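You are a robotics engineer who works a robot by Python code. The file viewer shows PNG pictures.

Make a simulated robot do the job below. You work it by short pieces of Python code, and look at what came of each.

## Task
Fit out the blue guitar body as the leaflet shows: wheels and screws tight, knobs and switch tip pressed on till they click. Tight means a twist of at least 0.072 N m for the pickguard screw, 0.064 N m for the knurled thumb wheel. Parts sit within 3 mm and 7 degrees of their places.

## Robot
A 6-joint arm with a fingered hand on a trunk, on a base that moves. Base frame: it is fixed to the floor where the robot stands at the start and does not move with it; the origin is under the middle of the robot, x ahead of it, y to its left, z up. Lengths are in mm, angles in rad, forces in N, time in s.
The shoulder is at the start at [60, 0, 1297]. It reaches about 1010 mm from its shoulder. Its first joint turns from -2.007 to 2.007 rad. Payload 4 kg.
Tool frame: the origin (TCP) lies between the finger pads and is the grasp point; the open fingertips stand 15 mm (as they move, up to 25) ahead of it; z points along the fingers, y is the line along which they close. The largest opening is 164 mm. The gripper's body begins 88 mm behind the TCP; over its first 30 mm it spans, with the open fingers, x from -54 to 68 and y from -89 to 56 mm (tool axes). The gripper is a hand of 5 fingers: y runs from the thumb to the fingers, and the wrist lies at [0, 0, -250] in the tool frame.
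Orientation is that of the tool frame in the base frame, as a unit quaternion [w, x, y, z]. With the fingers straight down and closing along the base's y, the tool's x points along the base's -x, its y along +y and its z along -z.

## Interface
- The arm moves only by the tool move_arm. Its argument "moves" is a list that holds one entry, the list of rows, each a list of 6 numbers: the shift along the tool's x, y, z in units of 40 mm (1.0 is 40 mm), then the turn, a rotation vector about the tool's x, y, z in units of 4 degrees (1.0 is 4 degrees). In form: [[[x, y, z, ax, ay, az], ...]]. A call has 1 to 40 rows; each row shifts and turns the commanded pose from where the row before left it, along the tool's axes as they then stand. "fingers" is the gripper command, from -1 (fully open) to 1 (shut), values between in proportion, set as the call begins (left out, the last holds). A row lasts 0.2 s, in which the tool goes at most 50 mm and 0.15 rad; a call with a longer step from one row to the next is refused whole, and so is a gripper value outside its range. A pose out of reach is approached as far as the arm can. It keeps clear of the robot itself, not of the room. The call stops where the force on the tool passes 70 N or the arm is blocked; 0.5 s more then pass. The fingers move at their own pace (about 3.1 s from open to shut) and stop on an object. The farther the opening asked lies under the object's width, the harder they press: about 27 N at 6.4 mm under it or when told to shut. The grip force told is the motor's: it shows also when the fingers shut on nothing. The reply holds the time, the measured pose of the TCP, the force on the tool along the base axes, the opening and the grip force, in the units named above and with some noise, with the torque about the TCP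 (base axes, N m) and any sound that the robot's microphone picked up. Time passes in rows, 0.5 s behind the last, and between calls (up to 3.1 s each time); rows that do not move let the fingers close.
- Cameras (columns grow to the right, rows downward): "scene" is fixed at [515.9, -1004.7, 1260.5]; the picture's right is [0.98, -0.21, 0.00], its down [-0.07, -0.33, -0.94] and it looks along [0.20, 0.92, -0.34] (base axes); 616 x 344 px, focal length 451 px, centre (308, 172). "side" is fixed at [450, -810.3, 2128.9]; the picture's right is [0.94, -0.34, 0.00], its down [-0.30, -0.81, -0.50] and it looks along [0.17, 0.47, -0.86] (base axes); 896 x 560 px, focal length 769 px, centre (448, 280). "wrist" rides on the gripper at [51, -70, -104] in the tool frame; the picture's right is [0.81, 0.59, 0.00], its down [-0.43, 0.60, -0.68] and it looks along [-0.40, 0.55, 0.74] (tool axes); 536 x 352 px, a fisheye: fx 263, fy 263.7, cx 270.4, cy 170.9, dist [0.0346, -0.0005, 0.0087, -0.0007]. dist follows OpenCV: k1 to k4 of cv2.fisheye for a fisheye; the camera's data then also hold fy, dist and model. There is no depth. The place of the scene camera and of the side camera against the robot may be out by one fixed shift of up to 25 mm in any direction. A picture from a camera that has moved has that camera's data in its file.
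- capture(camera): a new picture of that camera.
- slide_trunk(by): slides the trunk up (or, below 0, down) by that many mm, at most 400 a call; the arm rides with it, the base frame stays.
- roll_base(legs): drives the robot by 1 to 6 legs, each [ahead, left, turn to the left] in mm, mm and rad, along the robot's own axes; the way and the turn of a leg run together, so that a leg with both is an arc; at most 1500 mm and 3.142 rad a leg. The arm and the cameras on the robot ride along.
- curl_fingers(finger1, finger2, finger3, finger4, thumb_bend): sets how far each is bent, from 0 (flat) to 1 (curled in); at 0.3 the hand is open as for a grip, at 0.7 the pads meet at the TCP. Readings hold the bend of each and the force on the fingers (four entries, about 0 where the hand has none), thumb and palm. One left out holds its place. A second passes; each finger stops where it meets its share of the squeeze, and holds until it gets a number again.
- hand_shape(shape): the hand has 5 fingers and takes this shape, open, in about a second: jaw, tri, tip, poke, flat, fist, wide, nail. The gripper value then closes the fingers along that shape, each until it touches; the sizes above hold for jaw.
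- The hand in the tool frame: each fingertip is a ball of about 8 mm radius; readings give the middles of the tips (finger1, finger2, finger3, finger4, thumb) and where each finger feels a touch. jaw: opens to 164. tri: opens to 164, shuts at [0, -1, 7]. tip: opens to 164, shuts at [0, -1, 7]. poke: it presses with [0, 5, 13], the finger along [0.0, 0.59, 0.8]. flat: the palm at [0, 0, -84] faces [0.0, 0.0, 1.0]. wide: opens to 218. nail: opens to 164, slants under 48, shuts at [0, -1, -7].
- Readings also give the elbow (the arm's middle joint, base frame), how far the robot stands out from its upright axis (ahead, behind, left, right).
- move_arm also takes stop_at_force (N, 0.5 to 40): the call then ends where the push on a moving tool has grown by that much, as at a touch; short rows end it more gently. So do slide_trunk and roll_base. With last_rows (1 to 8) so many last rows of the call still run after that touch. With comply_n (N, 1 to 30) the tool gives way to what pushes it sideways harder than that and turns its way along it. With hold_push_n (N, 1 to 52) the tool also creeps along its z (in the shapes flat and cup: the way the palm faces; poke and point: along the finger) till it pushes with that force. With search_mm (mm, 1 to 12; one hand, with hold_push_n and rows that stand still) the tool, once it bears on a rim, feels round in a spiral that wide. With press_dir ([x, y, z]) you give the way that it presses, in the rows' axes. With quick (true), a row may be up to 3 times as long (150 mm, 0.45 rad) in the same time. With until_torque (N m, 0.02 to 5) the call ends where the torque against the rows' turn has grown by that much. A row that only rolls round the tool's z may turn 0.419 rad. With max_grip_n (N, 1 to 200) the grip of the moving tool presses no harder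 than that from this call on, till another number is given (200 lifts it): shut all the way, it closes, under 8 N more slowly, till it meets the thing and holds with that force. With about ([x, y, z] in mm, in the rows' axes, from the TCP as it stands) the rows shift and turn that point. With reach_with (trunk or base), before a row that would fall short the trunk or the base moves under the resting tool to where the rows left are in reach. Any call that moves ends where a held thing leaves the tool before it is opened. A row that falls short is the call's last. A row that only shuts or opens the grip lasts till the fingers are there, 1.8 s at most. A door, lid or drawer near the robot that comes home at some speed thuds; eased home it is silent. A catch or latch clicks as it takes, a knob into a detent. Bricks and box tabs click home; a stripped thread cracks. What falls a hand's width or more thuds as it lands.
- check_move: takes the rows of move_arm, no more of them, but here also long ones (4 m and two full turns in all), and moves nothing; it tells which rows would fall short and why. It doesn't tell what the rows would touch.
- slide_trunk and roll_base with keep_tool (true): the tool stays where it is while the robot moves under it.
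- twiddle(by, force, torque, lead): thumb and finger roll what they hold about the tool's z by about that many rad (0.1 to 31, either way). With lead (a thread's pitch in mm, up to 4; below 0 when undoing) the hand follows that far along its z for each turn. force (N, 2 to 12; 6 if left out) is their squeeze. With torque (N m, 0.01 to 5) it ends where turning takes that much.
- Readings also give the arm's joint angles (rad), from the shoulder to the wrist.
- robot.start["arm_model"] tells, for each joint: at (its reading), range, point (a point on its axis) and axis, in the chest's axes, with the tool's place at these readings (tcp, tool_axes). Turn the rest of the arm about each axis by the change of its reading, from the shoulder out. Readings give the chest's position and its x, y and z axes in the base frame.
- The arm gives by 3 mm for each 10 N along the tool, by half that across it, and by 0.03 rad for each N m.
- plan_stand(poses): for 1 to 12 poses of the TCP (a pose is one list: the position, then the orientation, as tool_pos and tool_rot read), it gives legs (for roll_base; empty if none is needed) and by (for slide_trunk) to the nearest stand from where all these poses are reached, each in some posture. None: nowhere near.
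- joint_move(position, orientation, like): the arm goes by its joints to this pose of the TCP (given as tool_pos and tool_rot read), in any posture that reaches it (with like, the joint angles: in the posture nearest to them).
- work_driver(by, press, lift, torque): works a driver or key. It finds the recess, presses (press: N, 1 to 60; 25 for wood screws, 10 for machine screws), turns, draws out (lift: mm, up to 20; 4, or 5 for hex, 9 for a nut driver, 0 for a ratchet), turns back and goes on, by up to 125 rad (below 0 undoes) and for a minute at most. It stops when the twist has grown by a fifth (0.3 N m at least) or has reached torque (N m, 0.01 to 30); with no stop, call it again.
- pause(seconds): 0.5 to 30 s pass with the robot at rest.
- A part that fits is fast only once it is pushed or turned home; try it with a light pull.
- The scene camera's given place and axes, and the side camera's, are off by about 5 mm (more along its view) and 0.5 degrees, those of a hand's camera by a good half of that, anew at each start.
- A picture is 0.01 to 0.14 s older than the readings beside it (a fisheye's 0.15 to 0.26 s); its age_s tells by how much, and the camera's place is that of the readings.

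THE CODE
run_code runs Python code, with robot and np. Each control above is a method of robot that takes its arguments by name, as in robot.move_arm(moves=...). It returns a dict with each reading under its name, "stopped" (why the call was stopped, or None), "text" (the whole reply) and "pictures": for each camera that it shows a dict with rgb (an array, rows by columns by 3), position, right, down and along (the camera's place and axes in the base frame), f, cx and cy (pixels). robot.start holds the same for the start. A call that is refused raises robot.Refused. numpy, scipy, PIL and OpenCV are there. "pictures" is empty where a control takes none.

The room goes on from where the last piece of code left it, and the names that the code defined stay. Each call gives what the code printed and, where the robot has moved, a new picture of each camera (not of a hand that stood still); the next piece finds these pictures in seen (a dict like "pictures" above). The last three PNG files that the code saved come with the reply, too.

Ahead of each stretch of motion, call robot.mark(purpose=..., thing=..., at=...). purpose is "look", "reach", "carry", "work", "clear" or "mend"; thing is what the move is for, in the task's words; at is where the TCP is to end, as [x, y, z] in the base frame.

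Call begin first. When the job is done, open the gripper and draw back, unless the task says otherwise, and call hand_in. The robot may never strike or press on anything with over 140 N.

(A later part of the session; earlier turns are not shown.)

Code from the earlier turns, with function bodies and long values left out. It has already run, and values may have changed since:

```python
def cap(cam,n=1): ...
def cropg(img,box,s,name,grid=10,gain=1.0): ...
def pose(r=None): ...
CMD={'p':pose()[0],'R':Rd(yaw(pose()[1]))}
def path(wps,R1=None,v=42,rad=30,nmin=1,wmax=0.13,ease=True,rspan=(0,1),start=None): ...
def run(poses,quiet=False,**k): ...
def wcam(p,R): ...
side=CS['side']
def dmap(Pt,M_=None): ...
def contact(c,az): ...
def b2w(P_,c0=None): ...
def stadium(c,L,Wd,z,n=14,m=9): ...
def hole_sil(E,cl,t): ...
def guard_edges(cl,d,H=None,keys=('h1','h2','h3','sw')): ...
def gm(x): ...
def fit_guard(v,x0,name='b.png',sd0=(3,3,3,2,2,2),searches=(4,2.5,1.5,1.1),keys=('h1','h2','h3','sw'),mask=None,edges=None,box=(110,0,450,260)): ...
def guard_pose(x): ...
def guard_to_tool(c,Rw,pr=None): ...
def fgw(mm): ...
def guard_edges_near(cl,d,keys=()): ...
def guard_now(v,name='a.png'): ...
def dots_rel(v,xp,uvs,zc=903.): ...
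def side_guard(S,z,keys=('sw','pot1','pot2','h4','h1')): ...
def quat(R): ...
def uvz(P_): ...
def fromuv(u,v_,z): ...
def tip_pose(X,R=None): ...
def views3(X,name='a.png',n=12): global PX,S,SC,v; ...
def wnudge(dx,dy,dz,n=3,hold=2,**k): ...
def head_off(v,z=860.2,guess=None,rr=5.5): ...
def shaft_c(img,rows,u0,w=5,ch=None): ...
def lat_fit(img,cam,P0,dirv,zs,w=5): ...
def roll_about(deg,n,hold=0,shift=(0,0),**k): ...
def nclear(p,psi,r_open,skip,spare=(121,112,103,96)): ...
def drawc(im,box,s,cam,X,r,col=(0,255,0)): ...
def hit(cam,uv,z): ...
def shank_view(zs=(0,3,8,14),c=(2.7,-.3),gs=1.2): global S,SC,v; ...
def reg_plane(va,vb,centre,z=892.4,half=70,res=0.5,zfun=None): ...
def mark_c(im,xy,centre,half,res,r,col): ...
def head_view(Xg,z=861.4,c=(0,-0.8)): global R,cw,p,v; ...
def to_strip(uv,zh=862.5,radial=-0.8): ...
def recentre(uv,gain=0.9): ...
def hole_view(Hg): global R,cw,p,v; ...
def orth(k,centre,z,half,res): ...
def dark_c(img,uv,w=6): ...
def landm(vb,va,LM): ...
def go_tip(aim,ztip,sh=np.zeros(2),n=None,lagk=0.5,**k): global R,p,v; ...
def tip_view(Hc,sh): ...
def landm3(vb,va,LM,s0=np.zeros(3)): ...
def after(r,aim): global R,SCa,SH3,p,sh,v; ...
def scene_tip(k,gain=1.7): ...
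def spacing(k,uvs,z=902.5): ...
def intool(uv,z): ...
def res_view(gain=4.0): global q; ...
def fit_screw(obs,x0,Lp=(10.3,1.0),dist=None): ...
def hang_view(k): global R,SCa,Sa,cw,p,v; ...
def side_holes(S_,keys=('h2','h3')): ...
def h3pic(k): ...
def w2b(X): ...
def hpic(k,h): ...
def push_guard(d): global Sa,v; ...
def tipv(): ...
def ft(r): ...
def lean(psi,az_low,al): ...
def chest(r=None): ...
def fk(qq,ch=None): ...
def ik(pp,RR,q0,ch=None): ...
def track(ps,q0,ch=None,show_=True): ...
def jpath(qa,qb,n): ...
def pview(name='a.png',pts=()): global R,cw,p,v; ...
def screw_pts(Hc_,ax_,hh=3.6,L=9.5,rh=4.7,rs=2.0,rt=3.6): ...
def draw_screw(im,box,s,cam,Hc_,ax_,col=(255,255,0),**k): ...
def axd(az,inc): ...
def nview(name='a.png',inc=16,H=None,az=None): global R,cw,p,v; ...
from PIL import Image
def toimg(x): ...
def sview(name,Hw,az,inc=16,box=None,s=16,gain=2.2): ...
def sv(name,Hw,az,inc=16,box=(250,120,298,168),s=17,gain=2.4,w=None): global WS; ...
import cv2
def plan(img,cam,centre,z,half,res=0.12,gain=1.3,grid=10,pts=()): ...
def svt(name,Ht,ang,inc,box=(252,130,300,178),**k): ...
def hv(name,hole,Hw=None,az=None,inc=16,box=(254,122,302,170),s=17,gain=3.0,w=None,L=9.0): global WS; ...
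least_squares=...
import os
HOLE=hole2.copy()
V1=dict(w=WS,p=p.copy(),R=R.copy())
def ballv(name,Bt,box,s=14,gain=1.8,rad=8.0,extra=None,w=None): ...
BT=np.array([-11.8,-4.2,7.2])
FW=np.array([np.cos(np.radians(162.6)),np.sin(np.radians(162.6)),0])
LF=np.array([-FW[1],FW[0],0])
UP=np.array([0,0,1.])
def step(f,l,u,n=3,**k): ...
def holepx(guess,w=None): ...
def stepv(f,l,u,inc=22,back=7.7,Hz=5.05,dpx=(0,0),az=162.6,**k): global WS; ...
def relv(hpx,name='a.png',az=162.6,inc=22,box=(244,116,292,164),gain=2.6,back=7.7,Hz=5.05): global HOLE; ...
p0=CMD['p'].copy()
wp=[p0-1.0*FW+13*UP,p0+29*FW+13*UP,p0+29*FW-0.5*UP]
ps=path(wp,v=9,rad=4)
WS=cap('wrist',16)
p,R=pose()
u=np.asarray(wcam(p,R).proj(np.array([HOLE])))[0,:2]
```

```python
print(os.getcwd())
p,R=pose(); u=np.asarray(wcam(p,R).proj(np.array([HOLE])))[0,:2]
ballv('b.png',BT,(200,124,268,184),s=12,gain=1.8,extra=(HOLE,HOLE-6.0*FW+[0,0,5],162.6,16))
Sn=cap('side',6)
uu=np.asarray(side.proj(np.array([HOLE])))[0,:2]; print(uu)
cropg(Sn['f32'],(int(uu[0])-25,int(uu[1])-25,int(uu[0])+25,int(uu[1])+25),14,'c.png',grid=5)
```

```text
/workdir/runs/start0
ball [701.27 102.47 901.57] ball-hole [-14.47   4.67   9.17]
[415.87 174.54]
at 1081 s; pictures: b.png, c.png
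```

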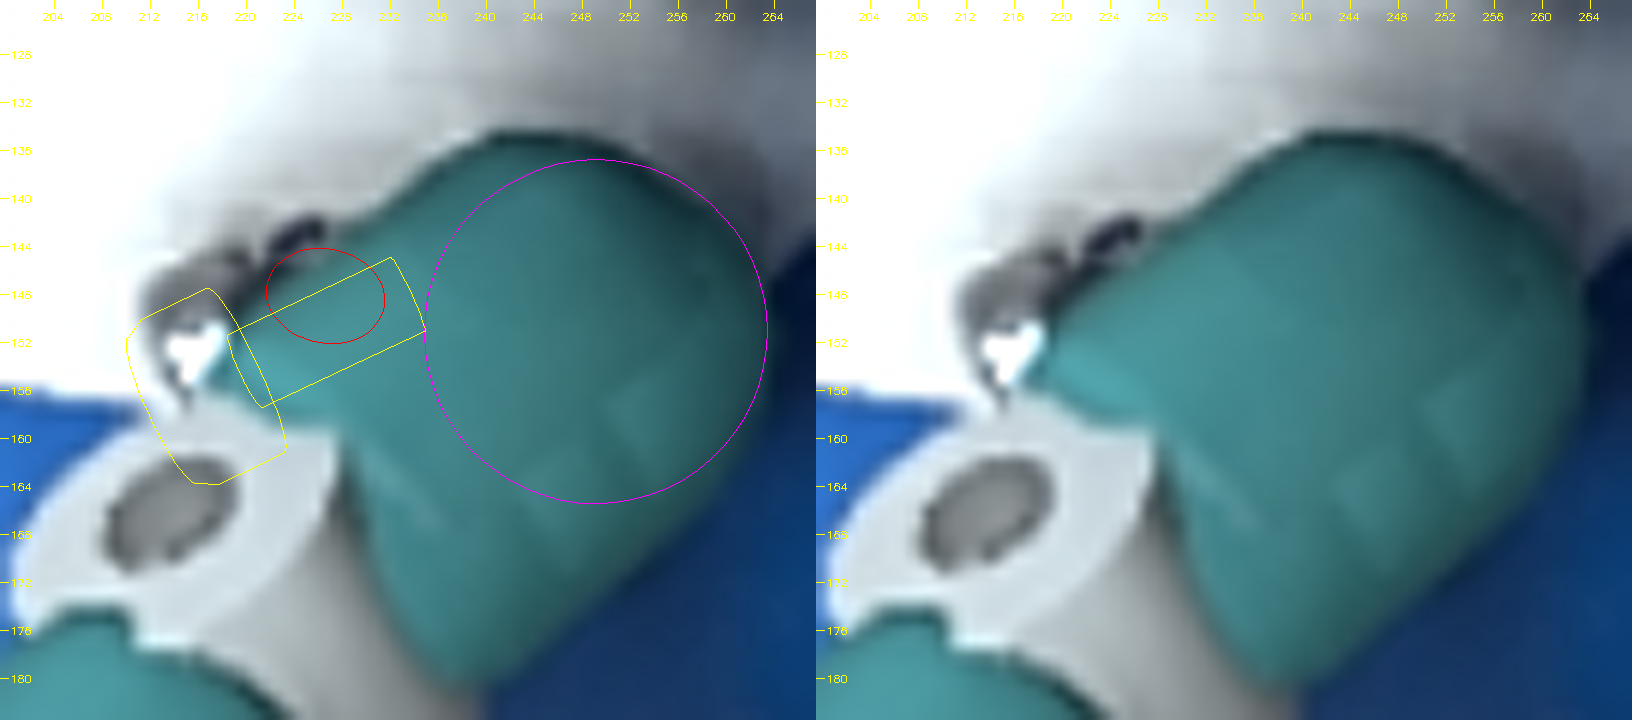

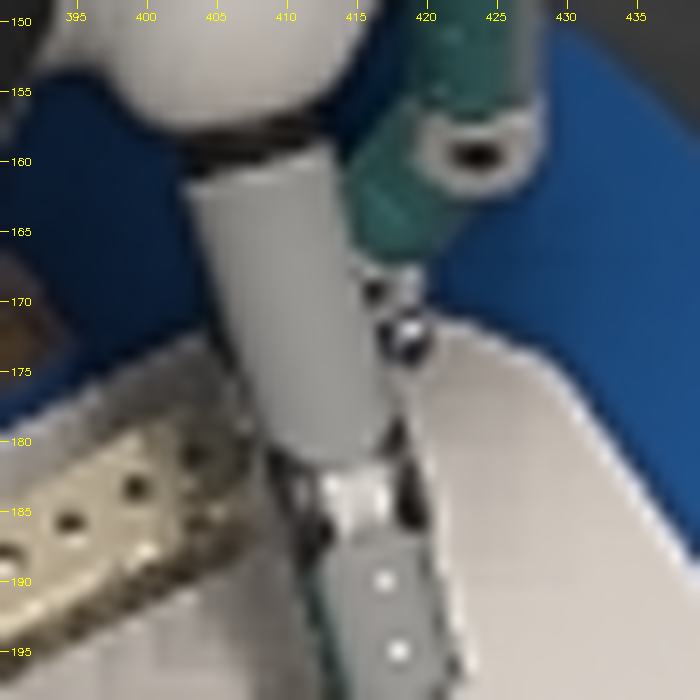

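```python
def look2(hp=None,back=6.0,inc=16,name='b.png'):
    global WS,HOLE
    WS=cap('wrist',16)
    p,R=pose(); cw=wcam(p,R)
    if hp is not None: HOLE=hit(cw,hp,892.4)
    u=np.asarray(cw.proj(np.array([HOLE])))[0,:2]
    B=p+R@BT
    print('hole px',np.round(u,1),'ball fwd,left,up',np.round([(B-HOLE)@FW,(B-HOLE)@LF,(B-HOLE)[2]],2))
    ballv(name,BT,(int(u[0])-24,int(u[1])-16,int(u[0])+24,int(u[1])+24),s=16,gain=1.8,extra=(HOLE,HOLE-back*FW+[0,0,5],162.6,inc))
p,R=pose(); HOLE=hit(wcam(p,R),(226.5,145.6),892.4); print(HOLE)
r=step(-6.5,0.8,0.8,n=4)
look2()
```

```text
[714.49  96.34 892.4 ]
1082.1 [696.9, 103.5, 908.7] F [0.2, -0.6, -0.6] ff [0.0, 0.0, 0.1, 0.1, 0.0, 0.0] tip [-11.5, -4.4, 6.8] touch None None
hole px [239.3 143.1] ball fwd,left,up [ 6.42 -1.06  9.07]
ball [708.67  99.27 901.47] ball-hole [-5.81  2.93  9.07]
at 1082 s; pictures: scene, wrist, side, b.png
```

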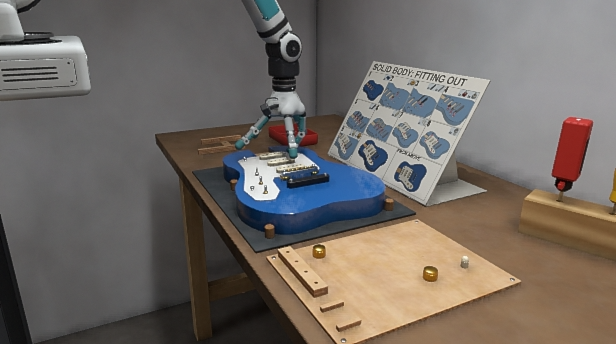

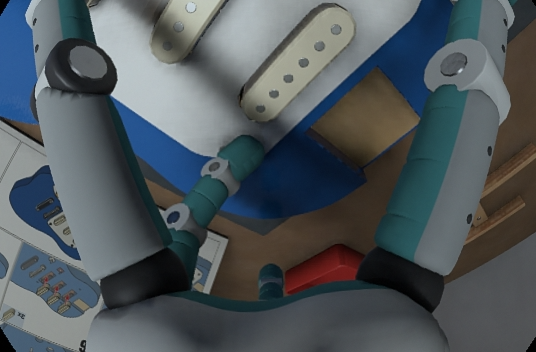

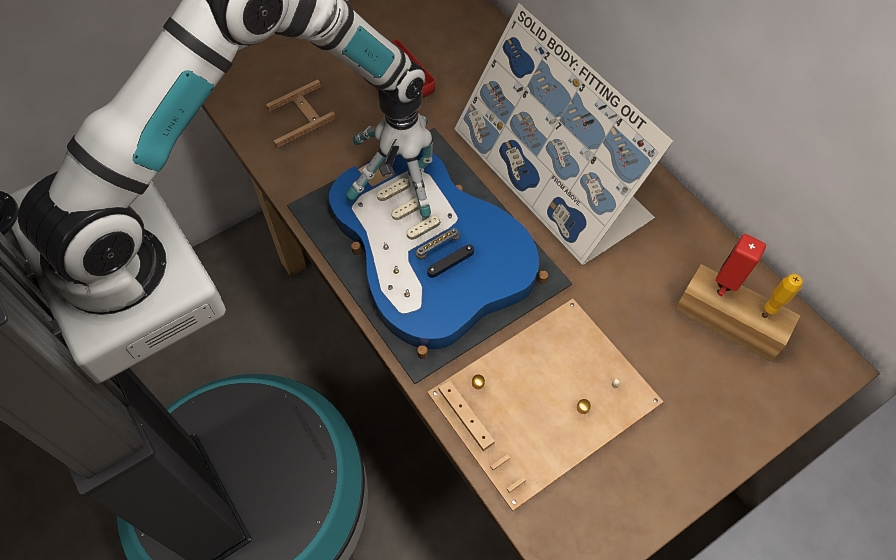

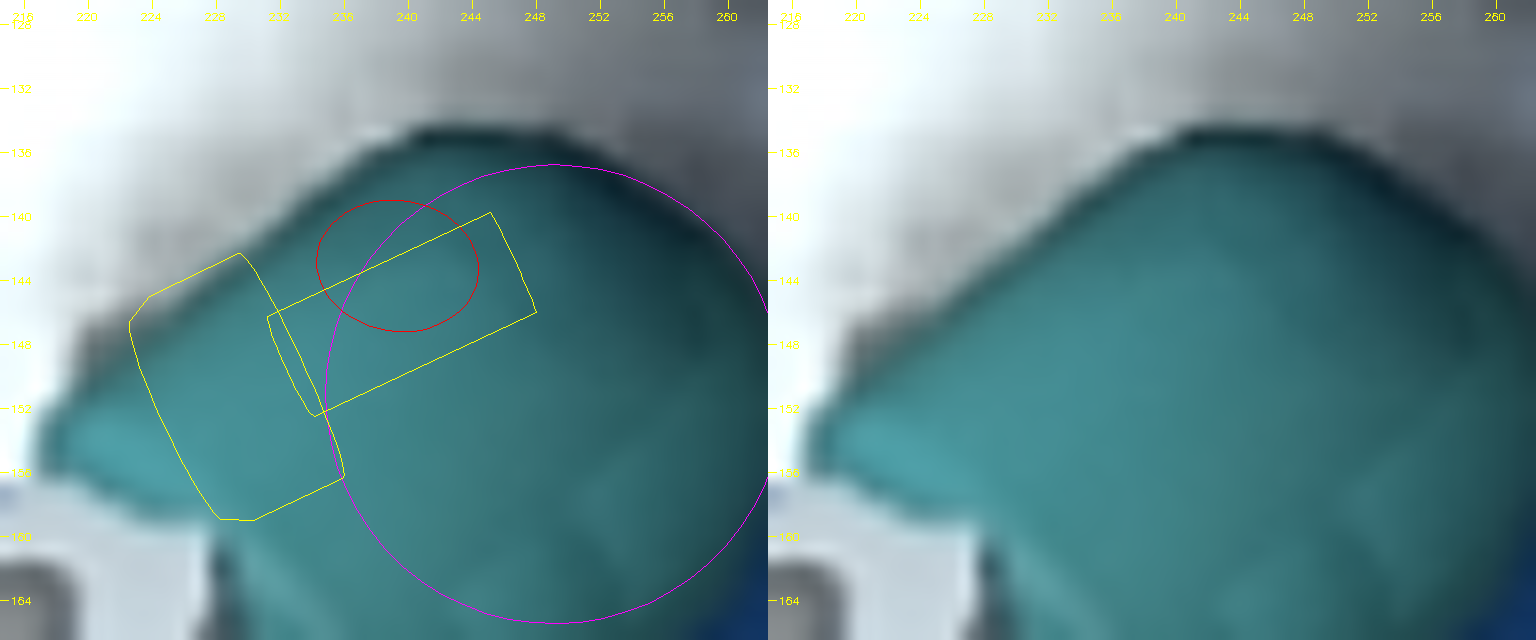

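```python
def pole_c(img,uv,rad=7):
    g=img[...,0]-img[...,2]   # cream has more red than blue, the poles are grey
    uv=np.array(uv,float)
    for _ in range(4):
        x0,y0=int(round(uv[0])),int(round(uv[1]))
        ys,xs=np.mgrid[y0-rad:y0+rad+1,x0-rad:x0+rad+1]
        if ys.min()<0: return None
        G=cv2.GaussianBlur(g.astype(np.float32),(0,0),0.8)[ys,xs]
        m=((xs-uv[0])**2+(ys-uv[1])**2)<=rad*rad
        bg=np.percentile(G[m],80); lo=np.percentile(G[m],8)
        wgt=np.clip((bg-G)/(bg-lo+1e-6)-0.35,0,0.5)*m
        uv=np.array([(wgt*xs).sum(),(wgt*ys).sum()])/wgt.sum()
    return uv
c1=wcam(V1['p'],V1['R'])
g0=[(323,73),(337,60),(351,47),(365,34),(379,22),(392,10)]
PU=[pole_c(V1['w']['f32'],u_,6) for u_ in g0]; print(PU)
PW=np.array([hit(c1,u_,903.0) for u_ in PU[:5]]); print(np.round(PW,1), np.linalg.norm(np.diff(PW,axis=0),axis=1))
HOLE_L=hit(c1,(290.0,113.3),892.4); print(HOLE_L)
def locate(w,verbose=True):
    """true tool place from the poles (rotation as read)"""
    p,R=pose(); d=np.zeros(3)
    for it in range(2):
        cw=wcam(p+d,R); pr=np.asarray(cw.proj(PW))[:,:2]
        us=[pole_c(w['f32'],u_,7) for u_ in pr]; ok=[i for i,u_ in enumerate(us) if u_ is not None]
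        U=np.array([us[i] for i in ok])
        f=lambda d_:np.concatenate([(np.asarray(wcam(p+d_,R).proj(PW[ok]))[:,:2]-U).ravel(),[d_[2]*0.5]])
        o=least_squares(f,d); d=o.x
    if verbose: print('shift',np.round(d,2),'rms',np.round(np.sqrt(np.mean(o.fun[:-1]**2)),2),len(ok))
    return p+d,R
def look3(back=6.0,inc=16,az=162.6,Hz=5.0,name='b.png',gain=2.0,new=True,lat=0,box=None):
    global WS,HOLE
    if new: WS=cap('wrist',16)
    pt,R=locate(WS); p,_=pose()
    HOLE=HOLE_L+(p-pt)
    u=np.asarray(wcam(p,R).proj(np.array([HOLE])))[0,:2]; B=p+R@BT
    print('hole px',np.round(u,1),'ball fwd,left,up',np.round([(B-HOLE)@FW,(B-HOLE)@LF,(B-HOLE)[2]],2))
    f=np.array([np.cos(np.radians(az)),np.sin(np.radians(az)),0])
    box=box or (int(u[0])-28,int(u[1])-16,int(u[0])+20,int(u[1])+28); s=16
    cw=wcam(p,R)
    cropg(WS['f32'],box,s,'tmp.png',grid=4,gain=gain)
    im=np.array(Image.open('tmp.png').convert('RGB')); os.remove('tmp.png'); im0=im.copy()
    a=np.radians(np.arange(0,360,6))
    pl=lambda c,col:cv2.polylines(im,[np.round((np.asarray(cw.proj(c))[:,:2]+0.5-np.array(box[:2]))*s).astype(np.int32)],True,col,1)
    pl(np.stack([HOLE[0]+3*np.cos(a),HOLE[1]+3*np.sin(a),np.full_like(a,HOLE[2])],-1),(255,0,0))
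    cpos=p+R@np.array([51,-70,-104.]); v=B-cpos; v/=np.linalg.norm(v); e1=np.cross(v,UP); e1/=np.linalg.norm(e1); e2=np.cross(v,e1)
    pl(B+8*(np.outer(np.cos(a),e1)+np.outer(np.sin(a),e2)),(255,0,255))
    draw_screw(im,box,s,cw,HOLE-back*f+lat*LF+[0,0,Hz],axd(az,inc),L=8.9,hh=4.6,rh=4.5,rt=4.0)
    Image.fromarray(np.hstack([im,im0])).save(name)
look3(back=7.5,inc=22,new=False)
```

```text
[array([322.99,  73.92]), array([336.8 ,  60.61]), array([350.85,  46.98]), array([365.28,  33.34]), array([379.73,  19.71]), array([394.14,   6.4 ])]
[[686.2  81.3 903. ]
 [676.3  78.8 903. ]
 [666.5  76.3 903. ]
 [656.5  73.8 903. ]
 [646.6  71.3 903. ]] [10.2  10.21 10.26 10.25]
[716.8  96.7 892.4]
shift [-0.22  0.76 -0.22] rms 0.08 5
hole px [235.6 145. ] ball fwd,left,up [ 8.97 -0.68  8.85]
at 1082 s; pictures: b.png
```

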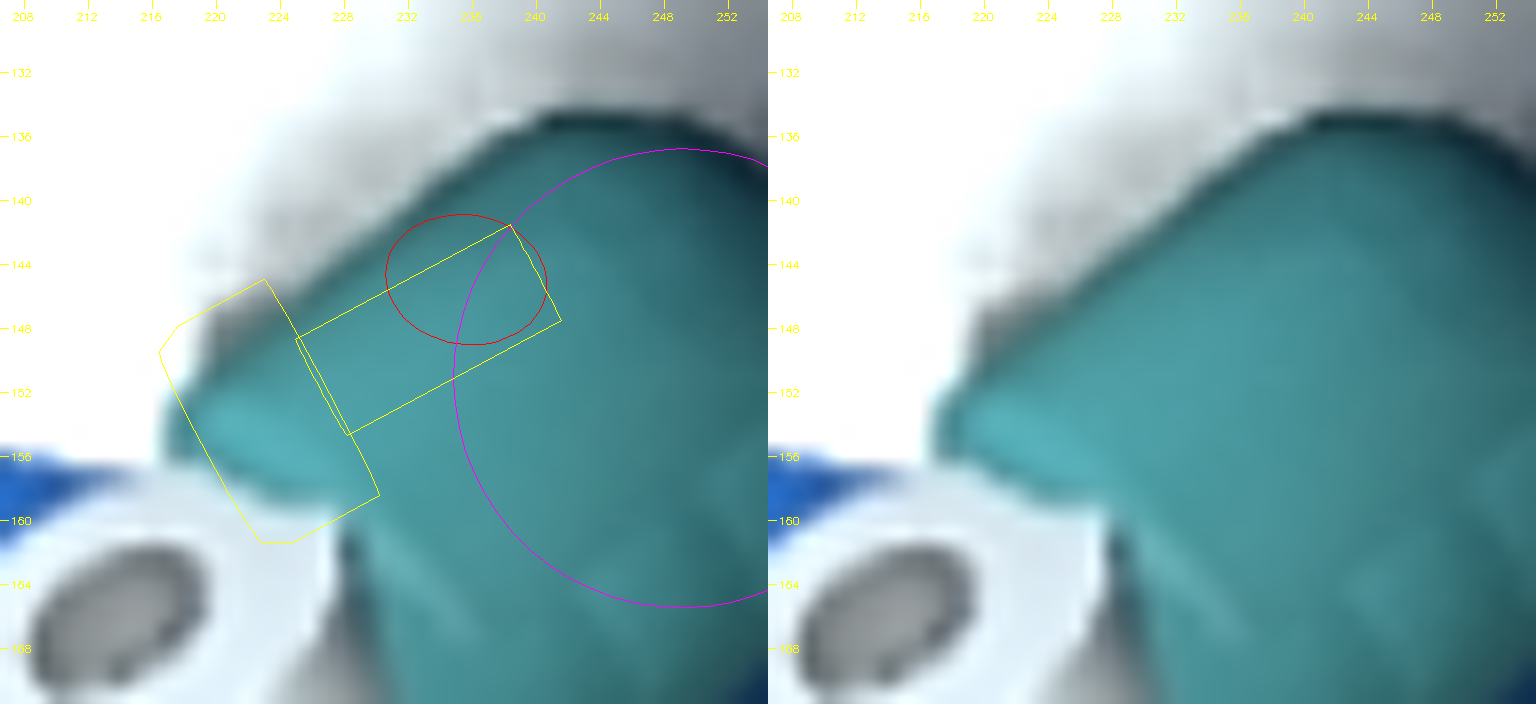

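```python
r=step(-4.0,0.5,0.5,n=5)
look3(back=9.0,inc=25)
```

```text
1083.4 [700.7, 101.3, 910.7] F [0.2, -0.4, 0.4] ff [0.0, 0.0, 0.1, 0.0, 0.1, 0.0] tip [-11.5, -4.4, 6.8] touch None None
shift [-0.17 -0.12 -0.82] rms 0.13 5
hole px [244.1 143.8] ball fwd,left,up [ 4.37  1.11 10.25]
at 1083 s; pictures: scene, wrist, side, b.png
```

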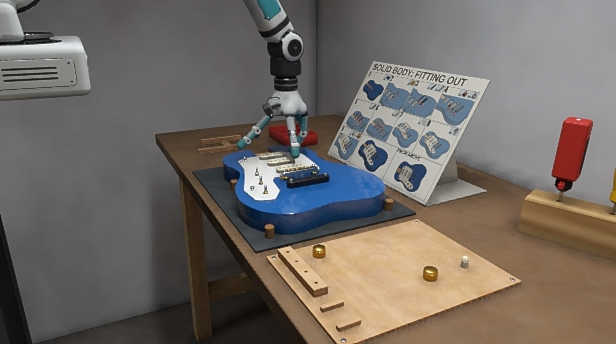

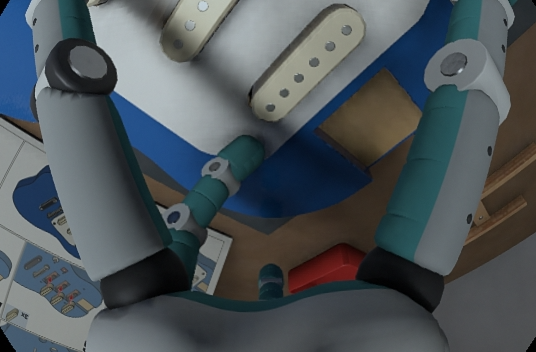

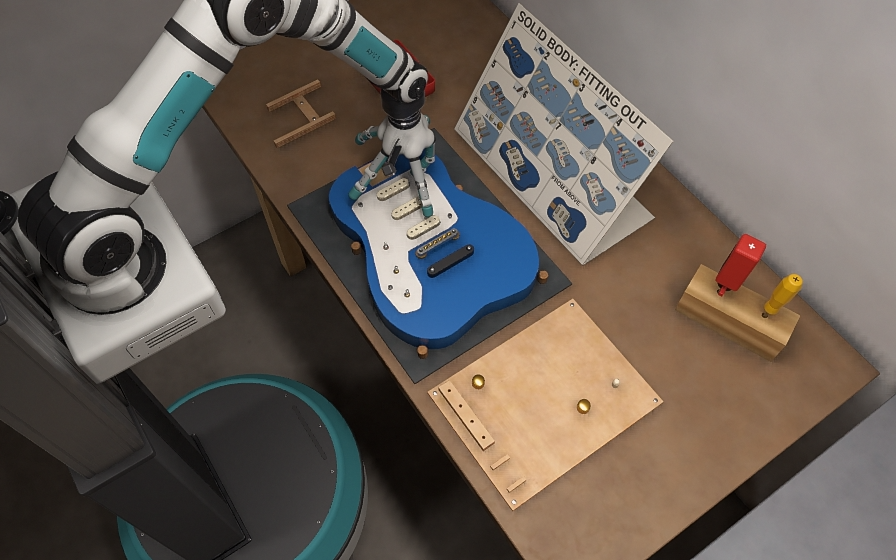

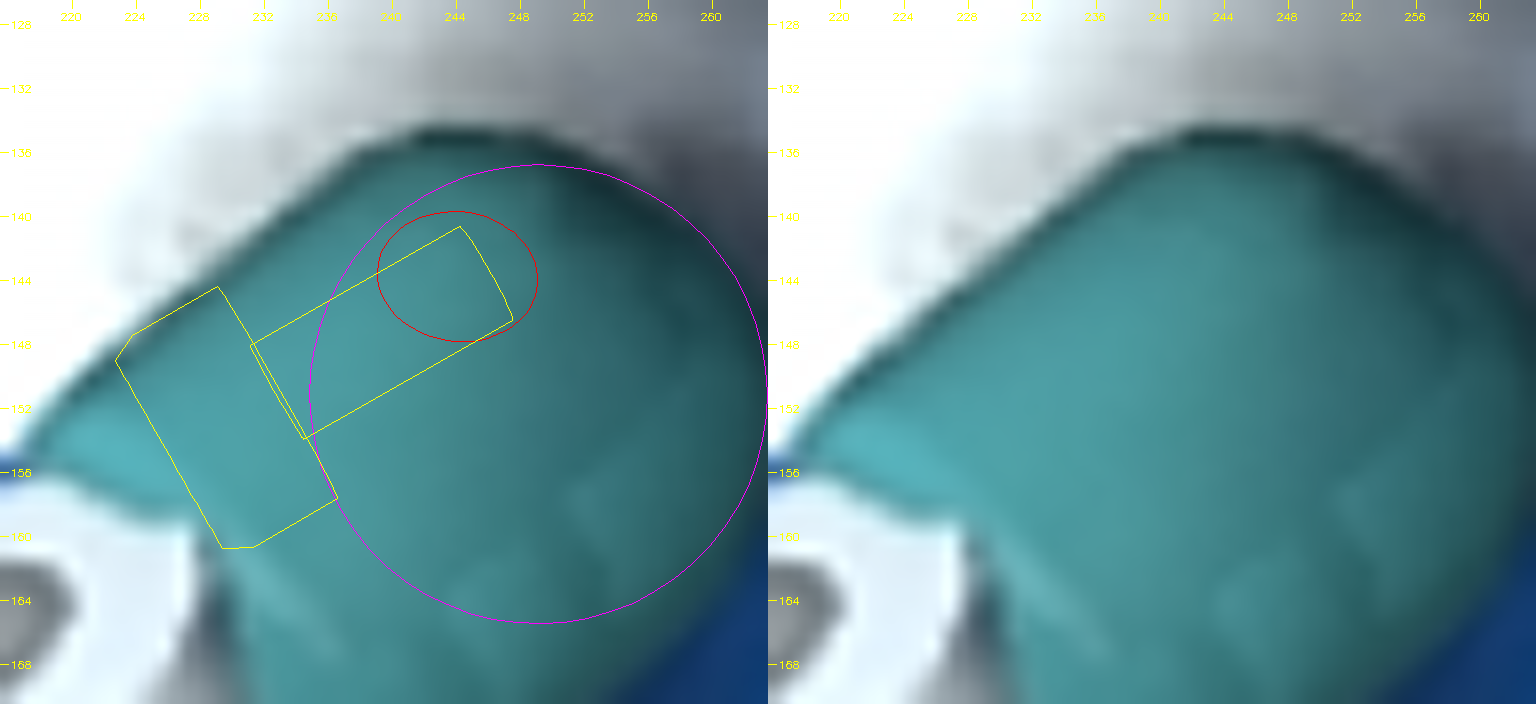

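```python
p0=CMD['p'].copy()
wp=[p0+1.5*FW+12*UP,p0-27*FW+12*UP-0.8*LF,p0-27*FW+2.0*UP-1.0*LF]
ps=path(wp,v=9,rad=4)
for pp,RR in ps: print(np.round([(pp-p0)@FW,(pp-p0)[2]],1),end=' ')
r=run(ps,stop_at_force=3)
look3(back=9.0,inc=25,gain=2.2)
```

```text
[0.3 2. ] [1.  8.1] [-4.5 12. ] [-12.6  12. ] [-20.8  12. ] [-27.    8.5] [-27.    3.6] [-27.   2.] {'t': 1085.9, 'tool_pos': [725.9, 94.3, 912.7], 'tool_rot': [-0.001, 0.0, 1.0, -0.002], 'wrist_force': [-0.5, -0.3, -0.2], 'wrist_torque': [-0.04, -0.03, 0.02], 'finger_gap': 129.3, 'finger_force': 0.0, 'stopped': None}
   >> ["joints allow a turn about the tool's z of: [4.189, -1.745]"]
   err [-2.55 -0.98  1.8 ] [0. 0. 0.] tips [[120.2, -37.3, -18.2], [67.7, 94.2, -10.5], [-70.0, 95.6, -10.8], [-11.5, -4.4, 6.8], [-0.2, -118.2, -13.2]] ff [0.0, 0.1, 0.0, 0.1, 0.0, 0.1]
shift [ 1.07 -0.59  0.02] rms 0.05 5
hole px [287.8 127.5] ball fwd,left,up [-23.11   0.32  13.12]
at 1086 s; pictures: scene, wrist, side, b.png
```

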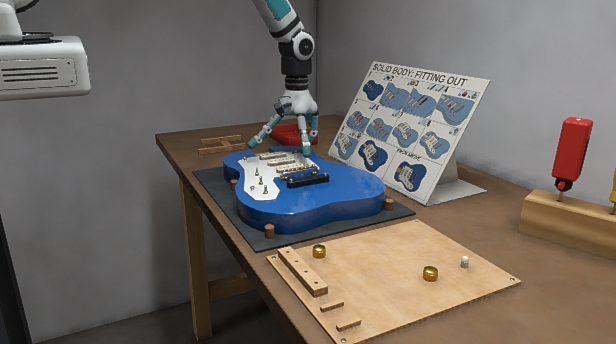

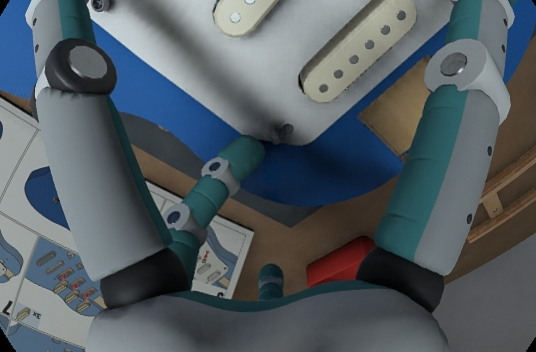

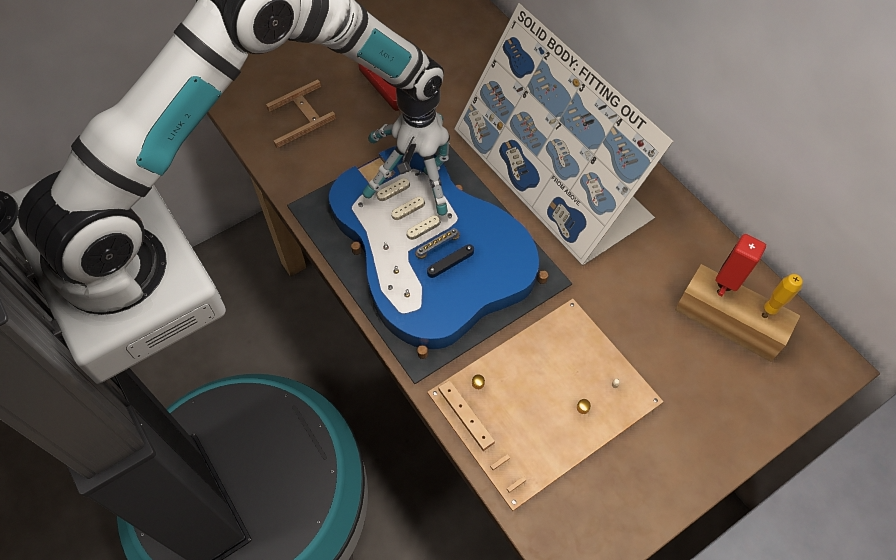

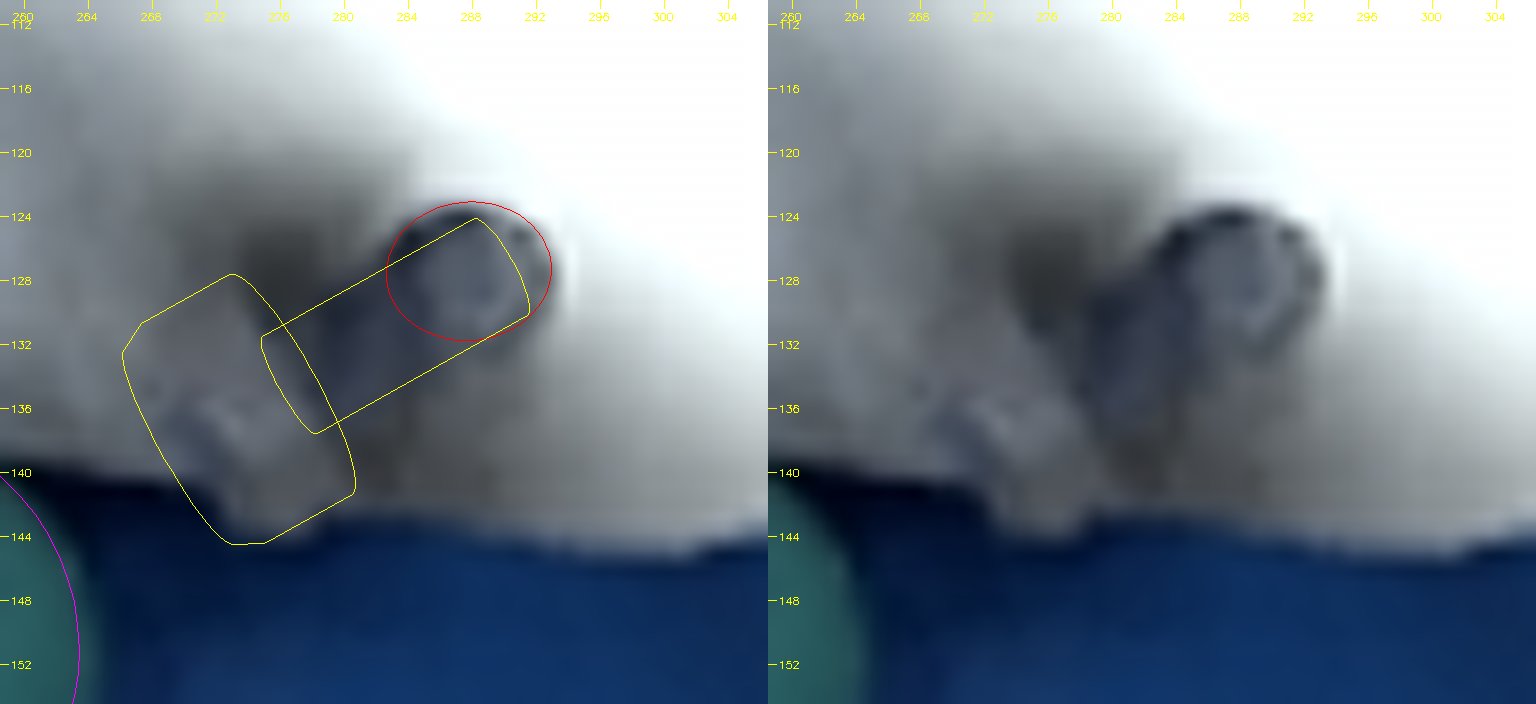

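```python
look3(back=8.6,inc=27,az=167,gain=2.6,new=False,name='a.png')
look3(back=8.6,inc=27,az=171,gain=2.6,new=False,name='b.png')
```

```text
shift [ 1.07 -0.59  0.02] rms 0.05 5
hole px [287.8 127.5] ball fwd,left,up [-23.11   0.32  13.12]
shift [ 1.07 -0.59  0.02] rms 0.05 5
hole px [287.8 127.5] ball fwd,left,up [-23.11   0.32  13.12]
at 1086 s; pictures: a.png, b.png
```

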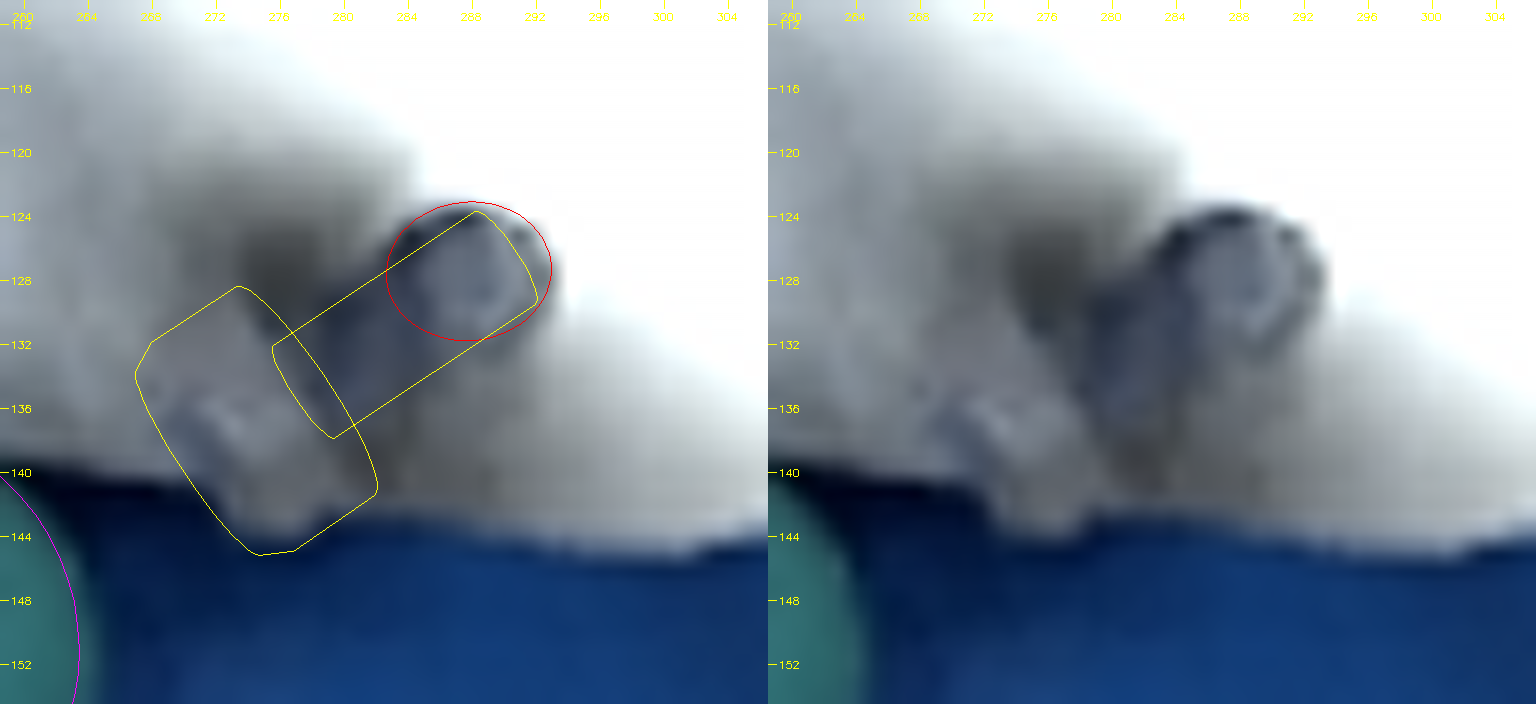

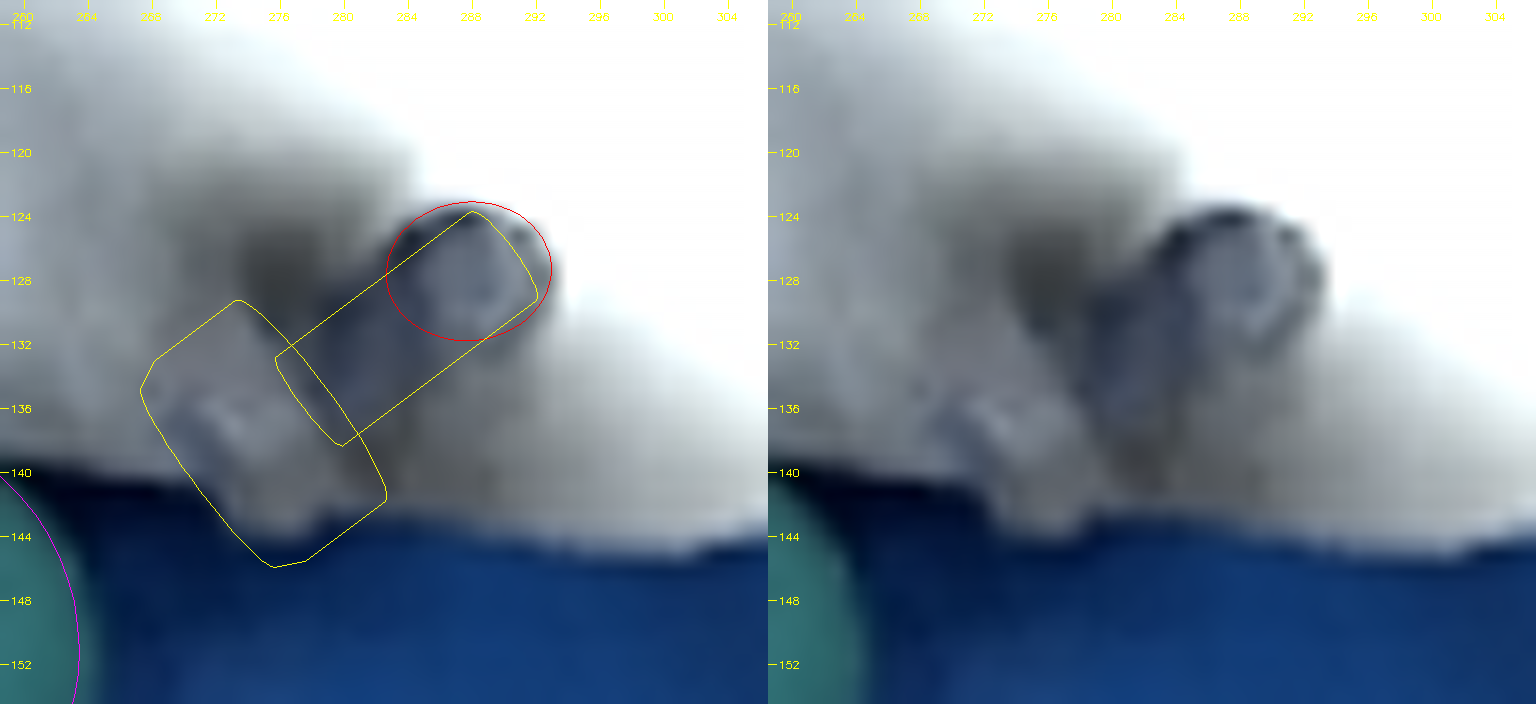

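```python
robot.mark(purpose='work',thing='pickguard screw',at=[712.0,99.0,915.0])
r=step(4.2,-0.5,-1.5,n=4)
look3(back=8.9,inc=27,az=164,gain=2.6)
```

```text
1087.0 [723.3, 96.3, 910.4] F [0.7, 0.0, 0.4] ff [0.0, 0.1, 0.1, 0.0, 0.0, 0.0] tip [-11.5, -4.4, 6.8] touch None None
shift [ 0.11 -0.79  0.11] rms 0.06 5
hole px [281.1 130.5] ball fwd,left,up [-19.16  -0.32  10.88]
at 1087 s; pictures: scene, wrist, side, b.png
```

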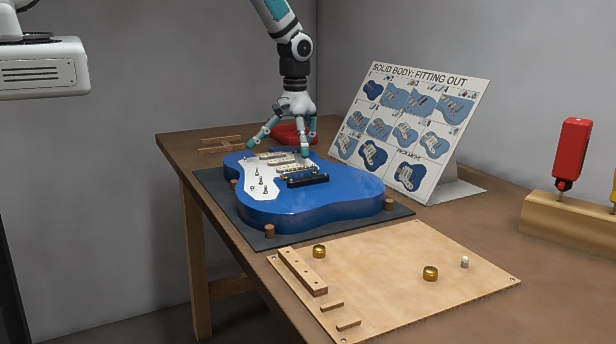

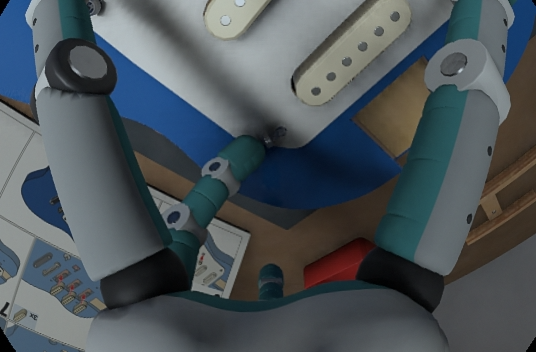

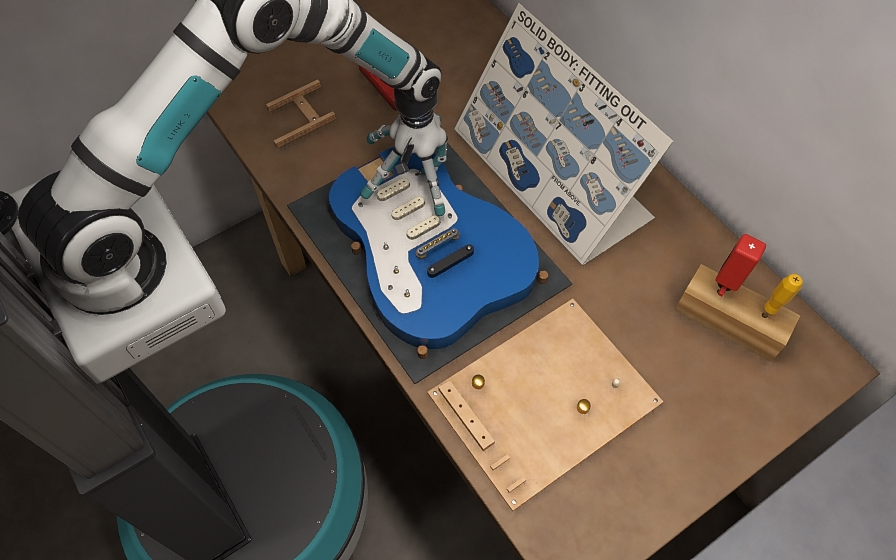

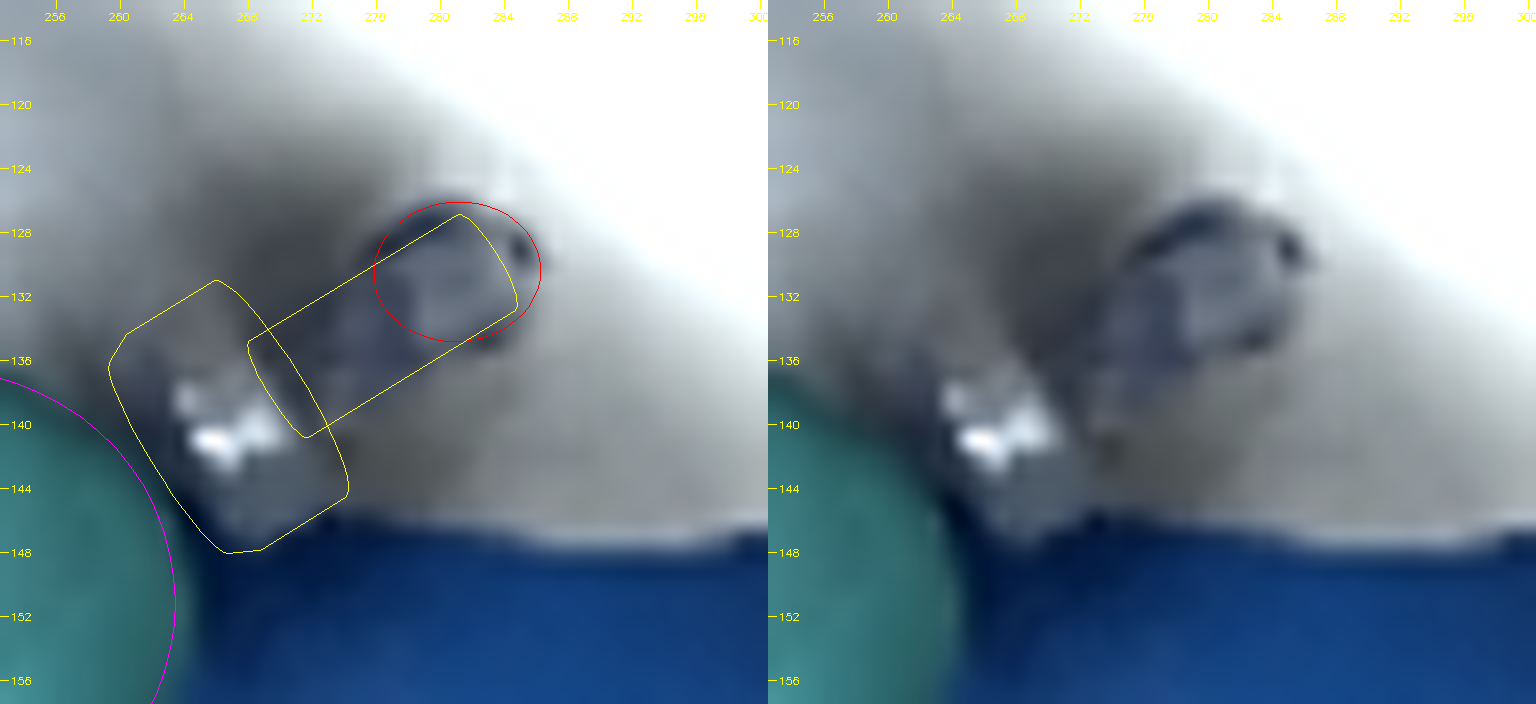

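```python
r=step(2.2,0,0.9,n=4)
look3(back=8.2,inc=29,az=164,gain=2.6)
```

```text
1088.3 [720.2, 97.8, 911.9] F [0.3, 0.0, 0.2] ff [0.0, 0.0, 0.1, 0.1, 0.1, 0.1] tip [-11.5, -4.4, 6.8] touch None None
shift [ 1.83 -1.33 -1.01] rms 0.14 5
hole px [278.2 130.2] ball fwd,left,up [-17.57  -0.84  11.29]
at 1088 s; pictures: scene, wrist, side, b.png
```

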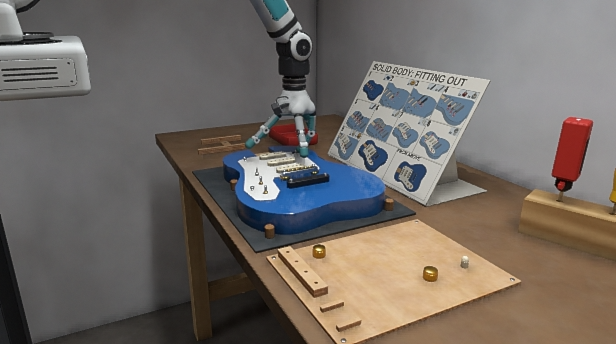

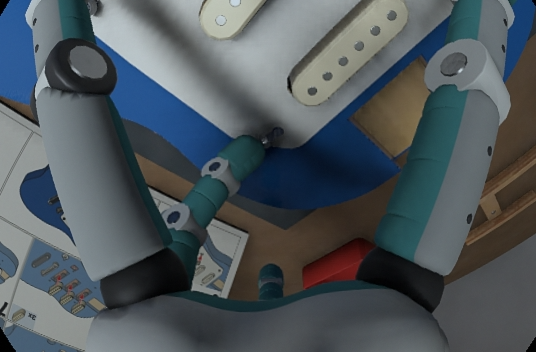

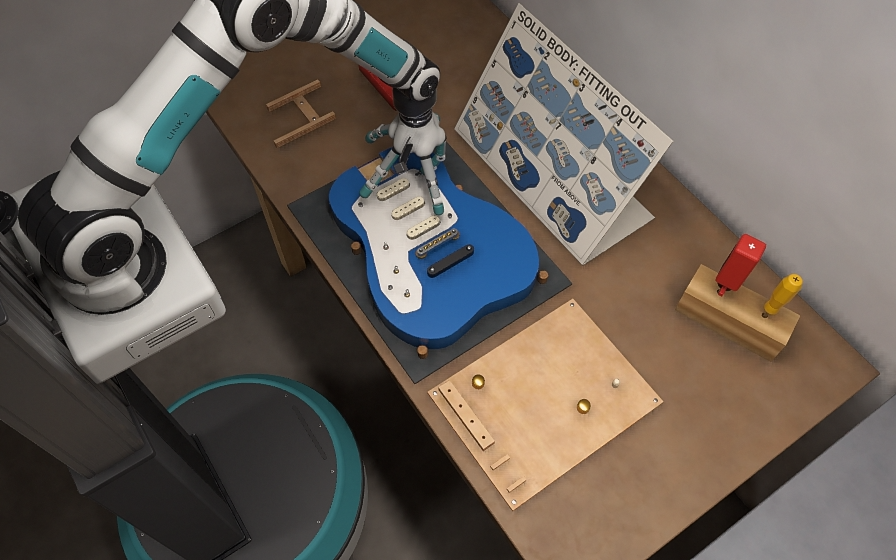

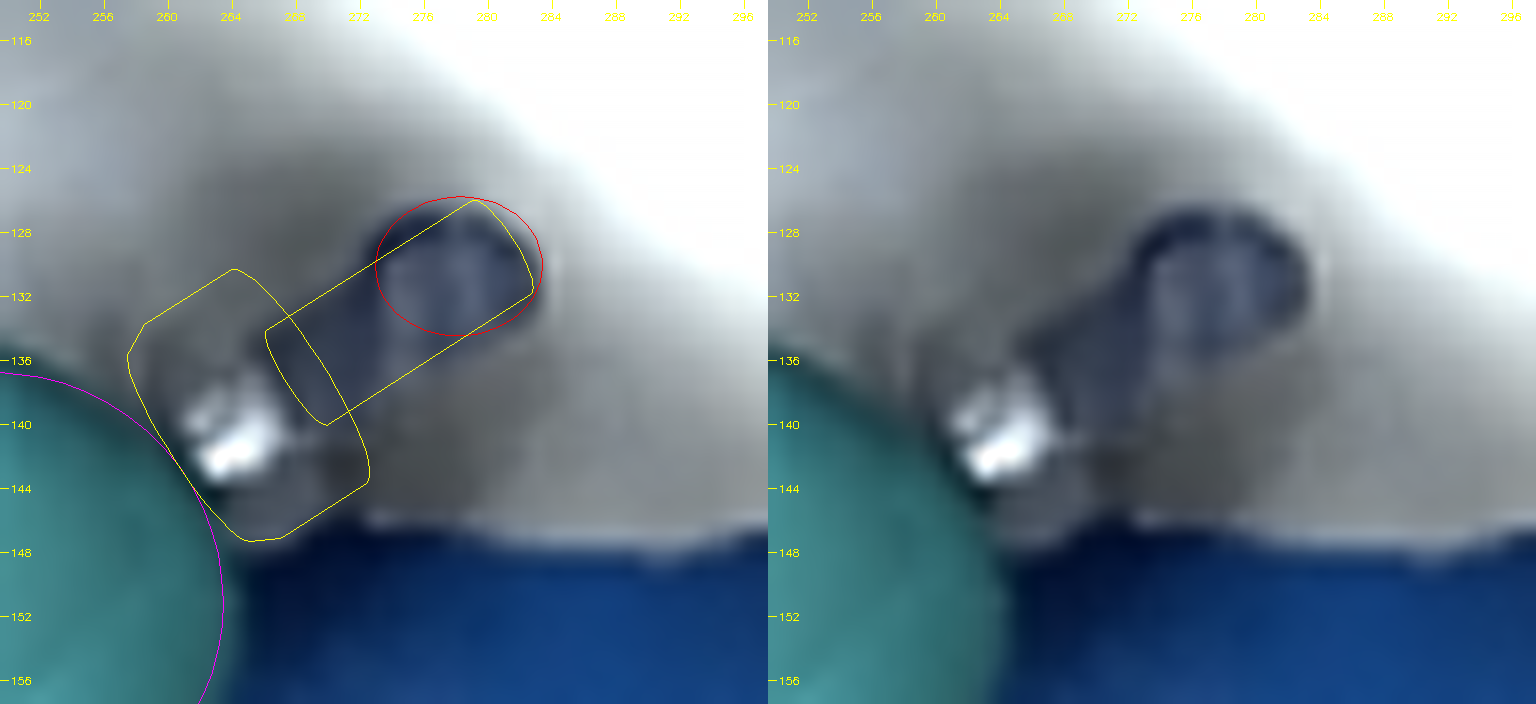

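```python
r=step(1.6,0.4,0.3,n=4)
look3(back=7.8,inc=30,az=164,gain=2.6)
```

```text
1089.6 [719.3, 96.7, 911.8] F [0.1, -0.1, 0.2] ff [0.0, 0.0, 0.0, 0.1, 0.1, 0.0] tip [-11.5, -4.4, 6.8] touch None None
shift [ 0.69 -0.23 -0.16] rms 0.05 5
hole px [275.3 131.2] ball fwd,left,up [-15.62  -0.22  12.04]
at 1090 s; pictures: scene, wrist, side, b.png
```

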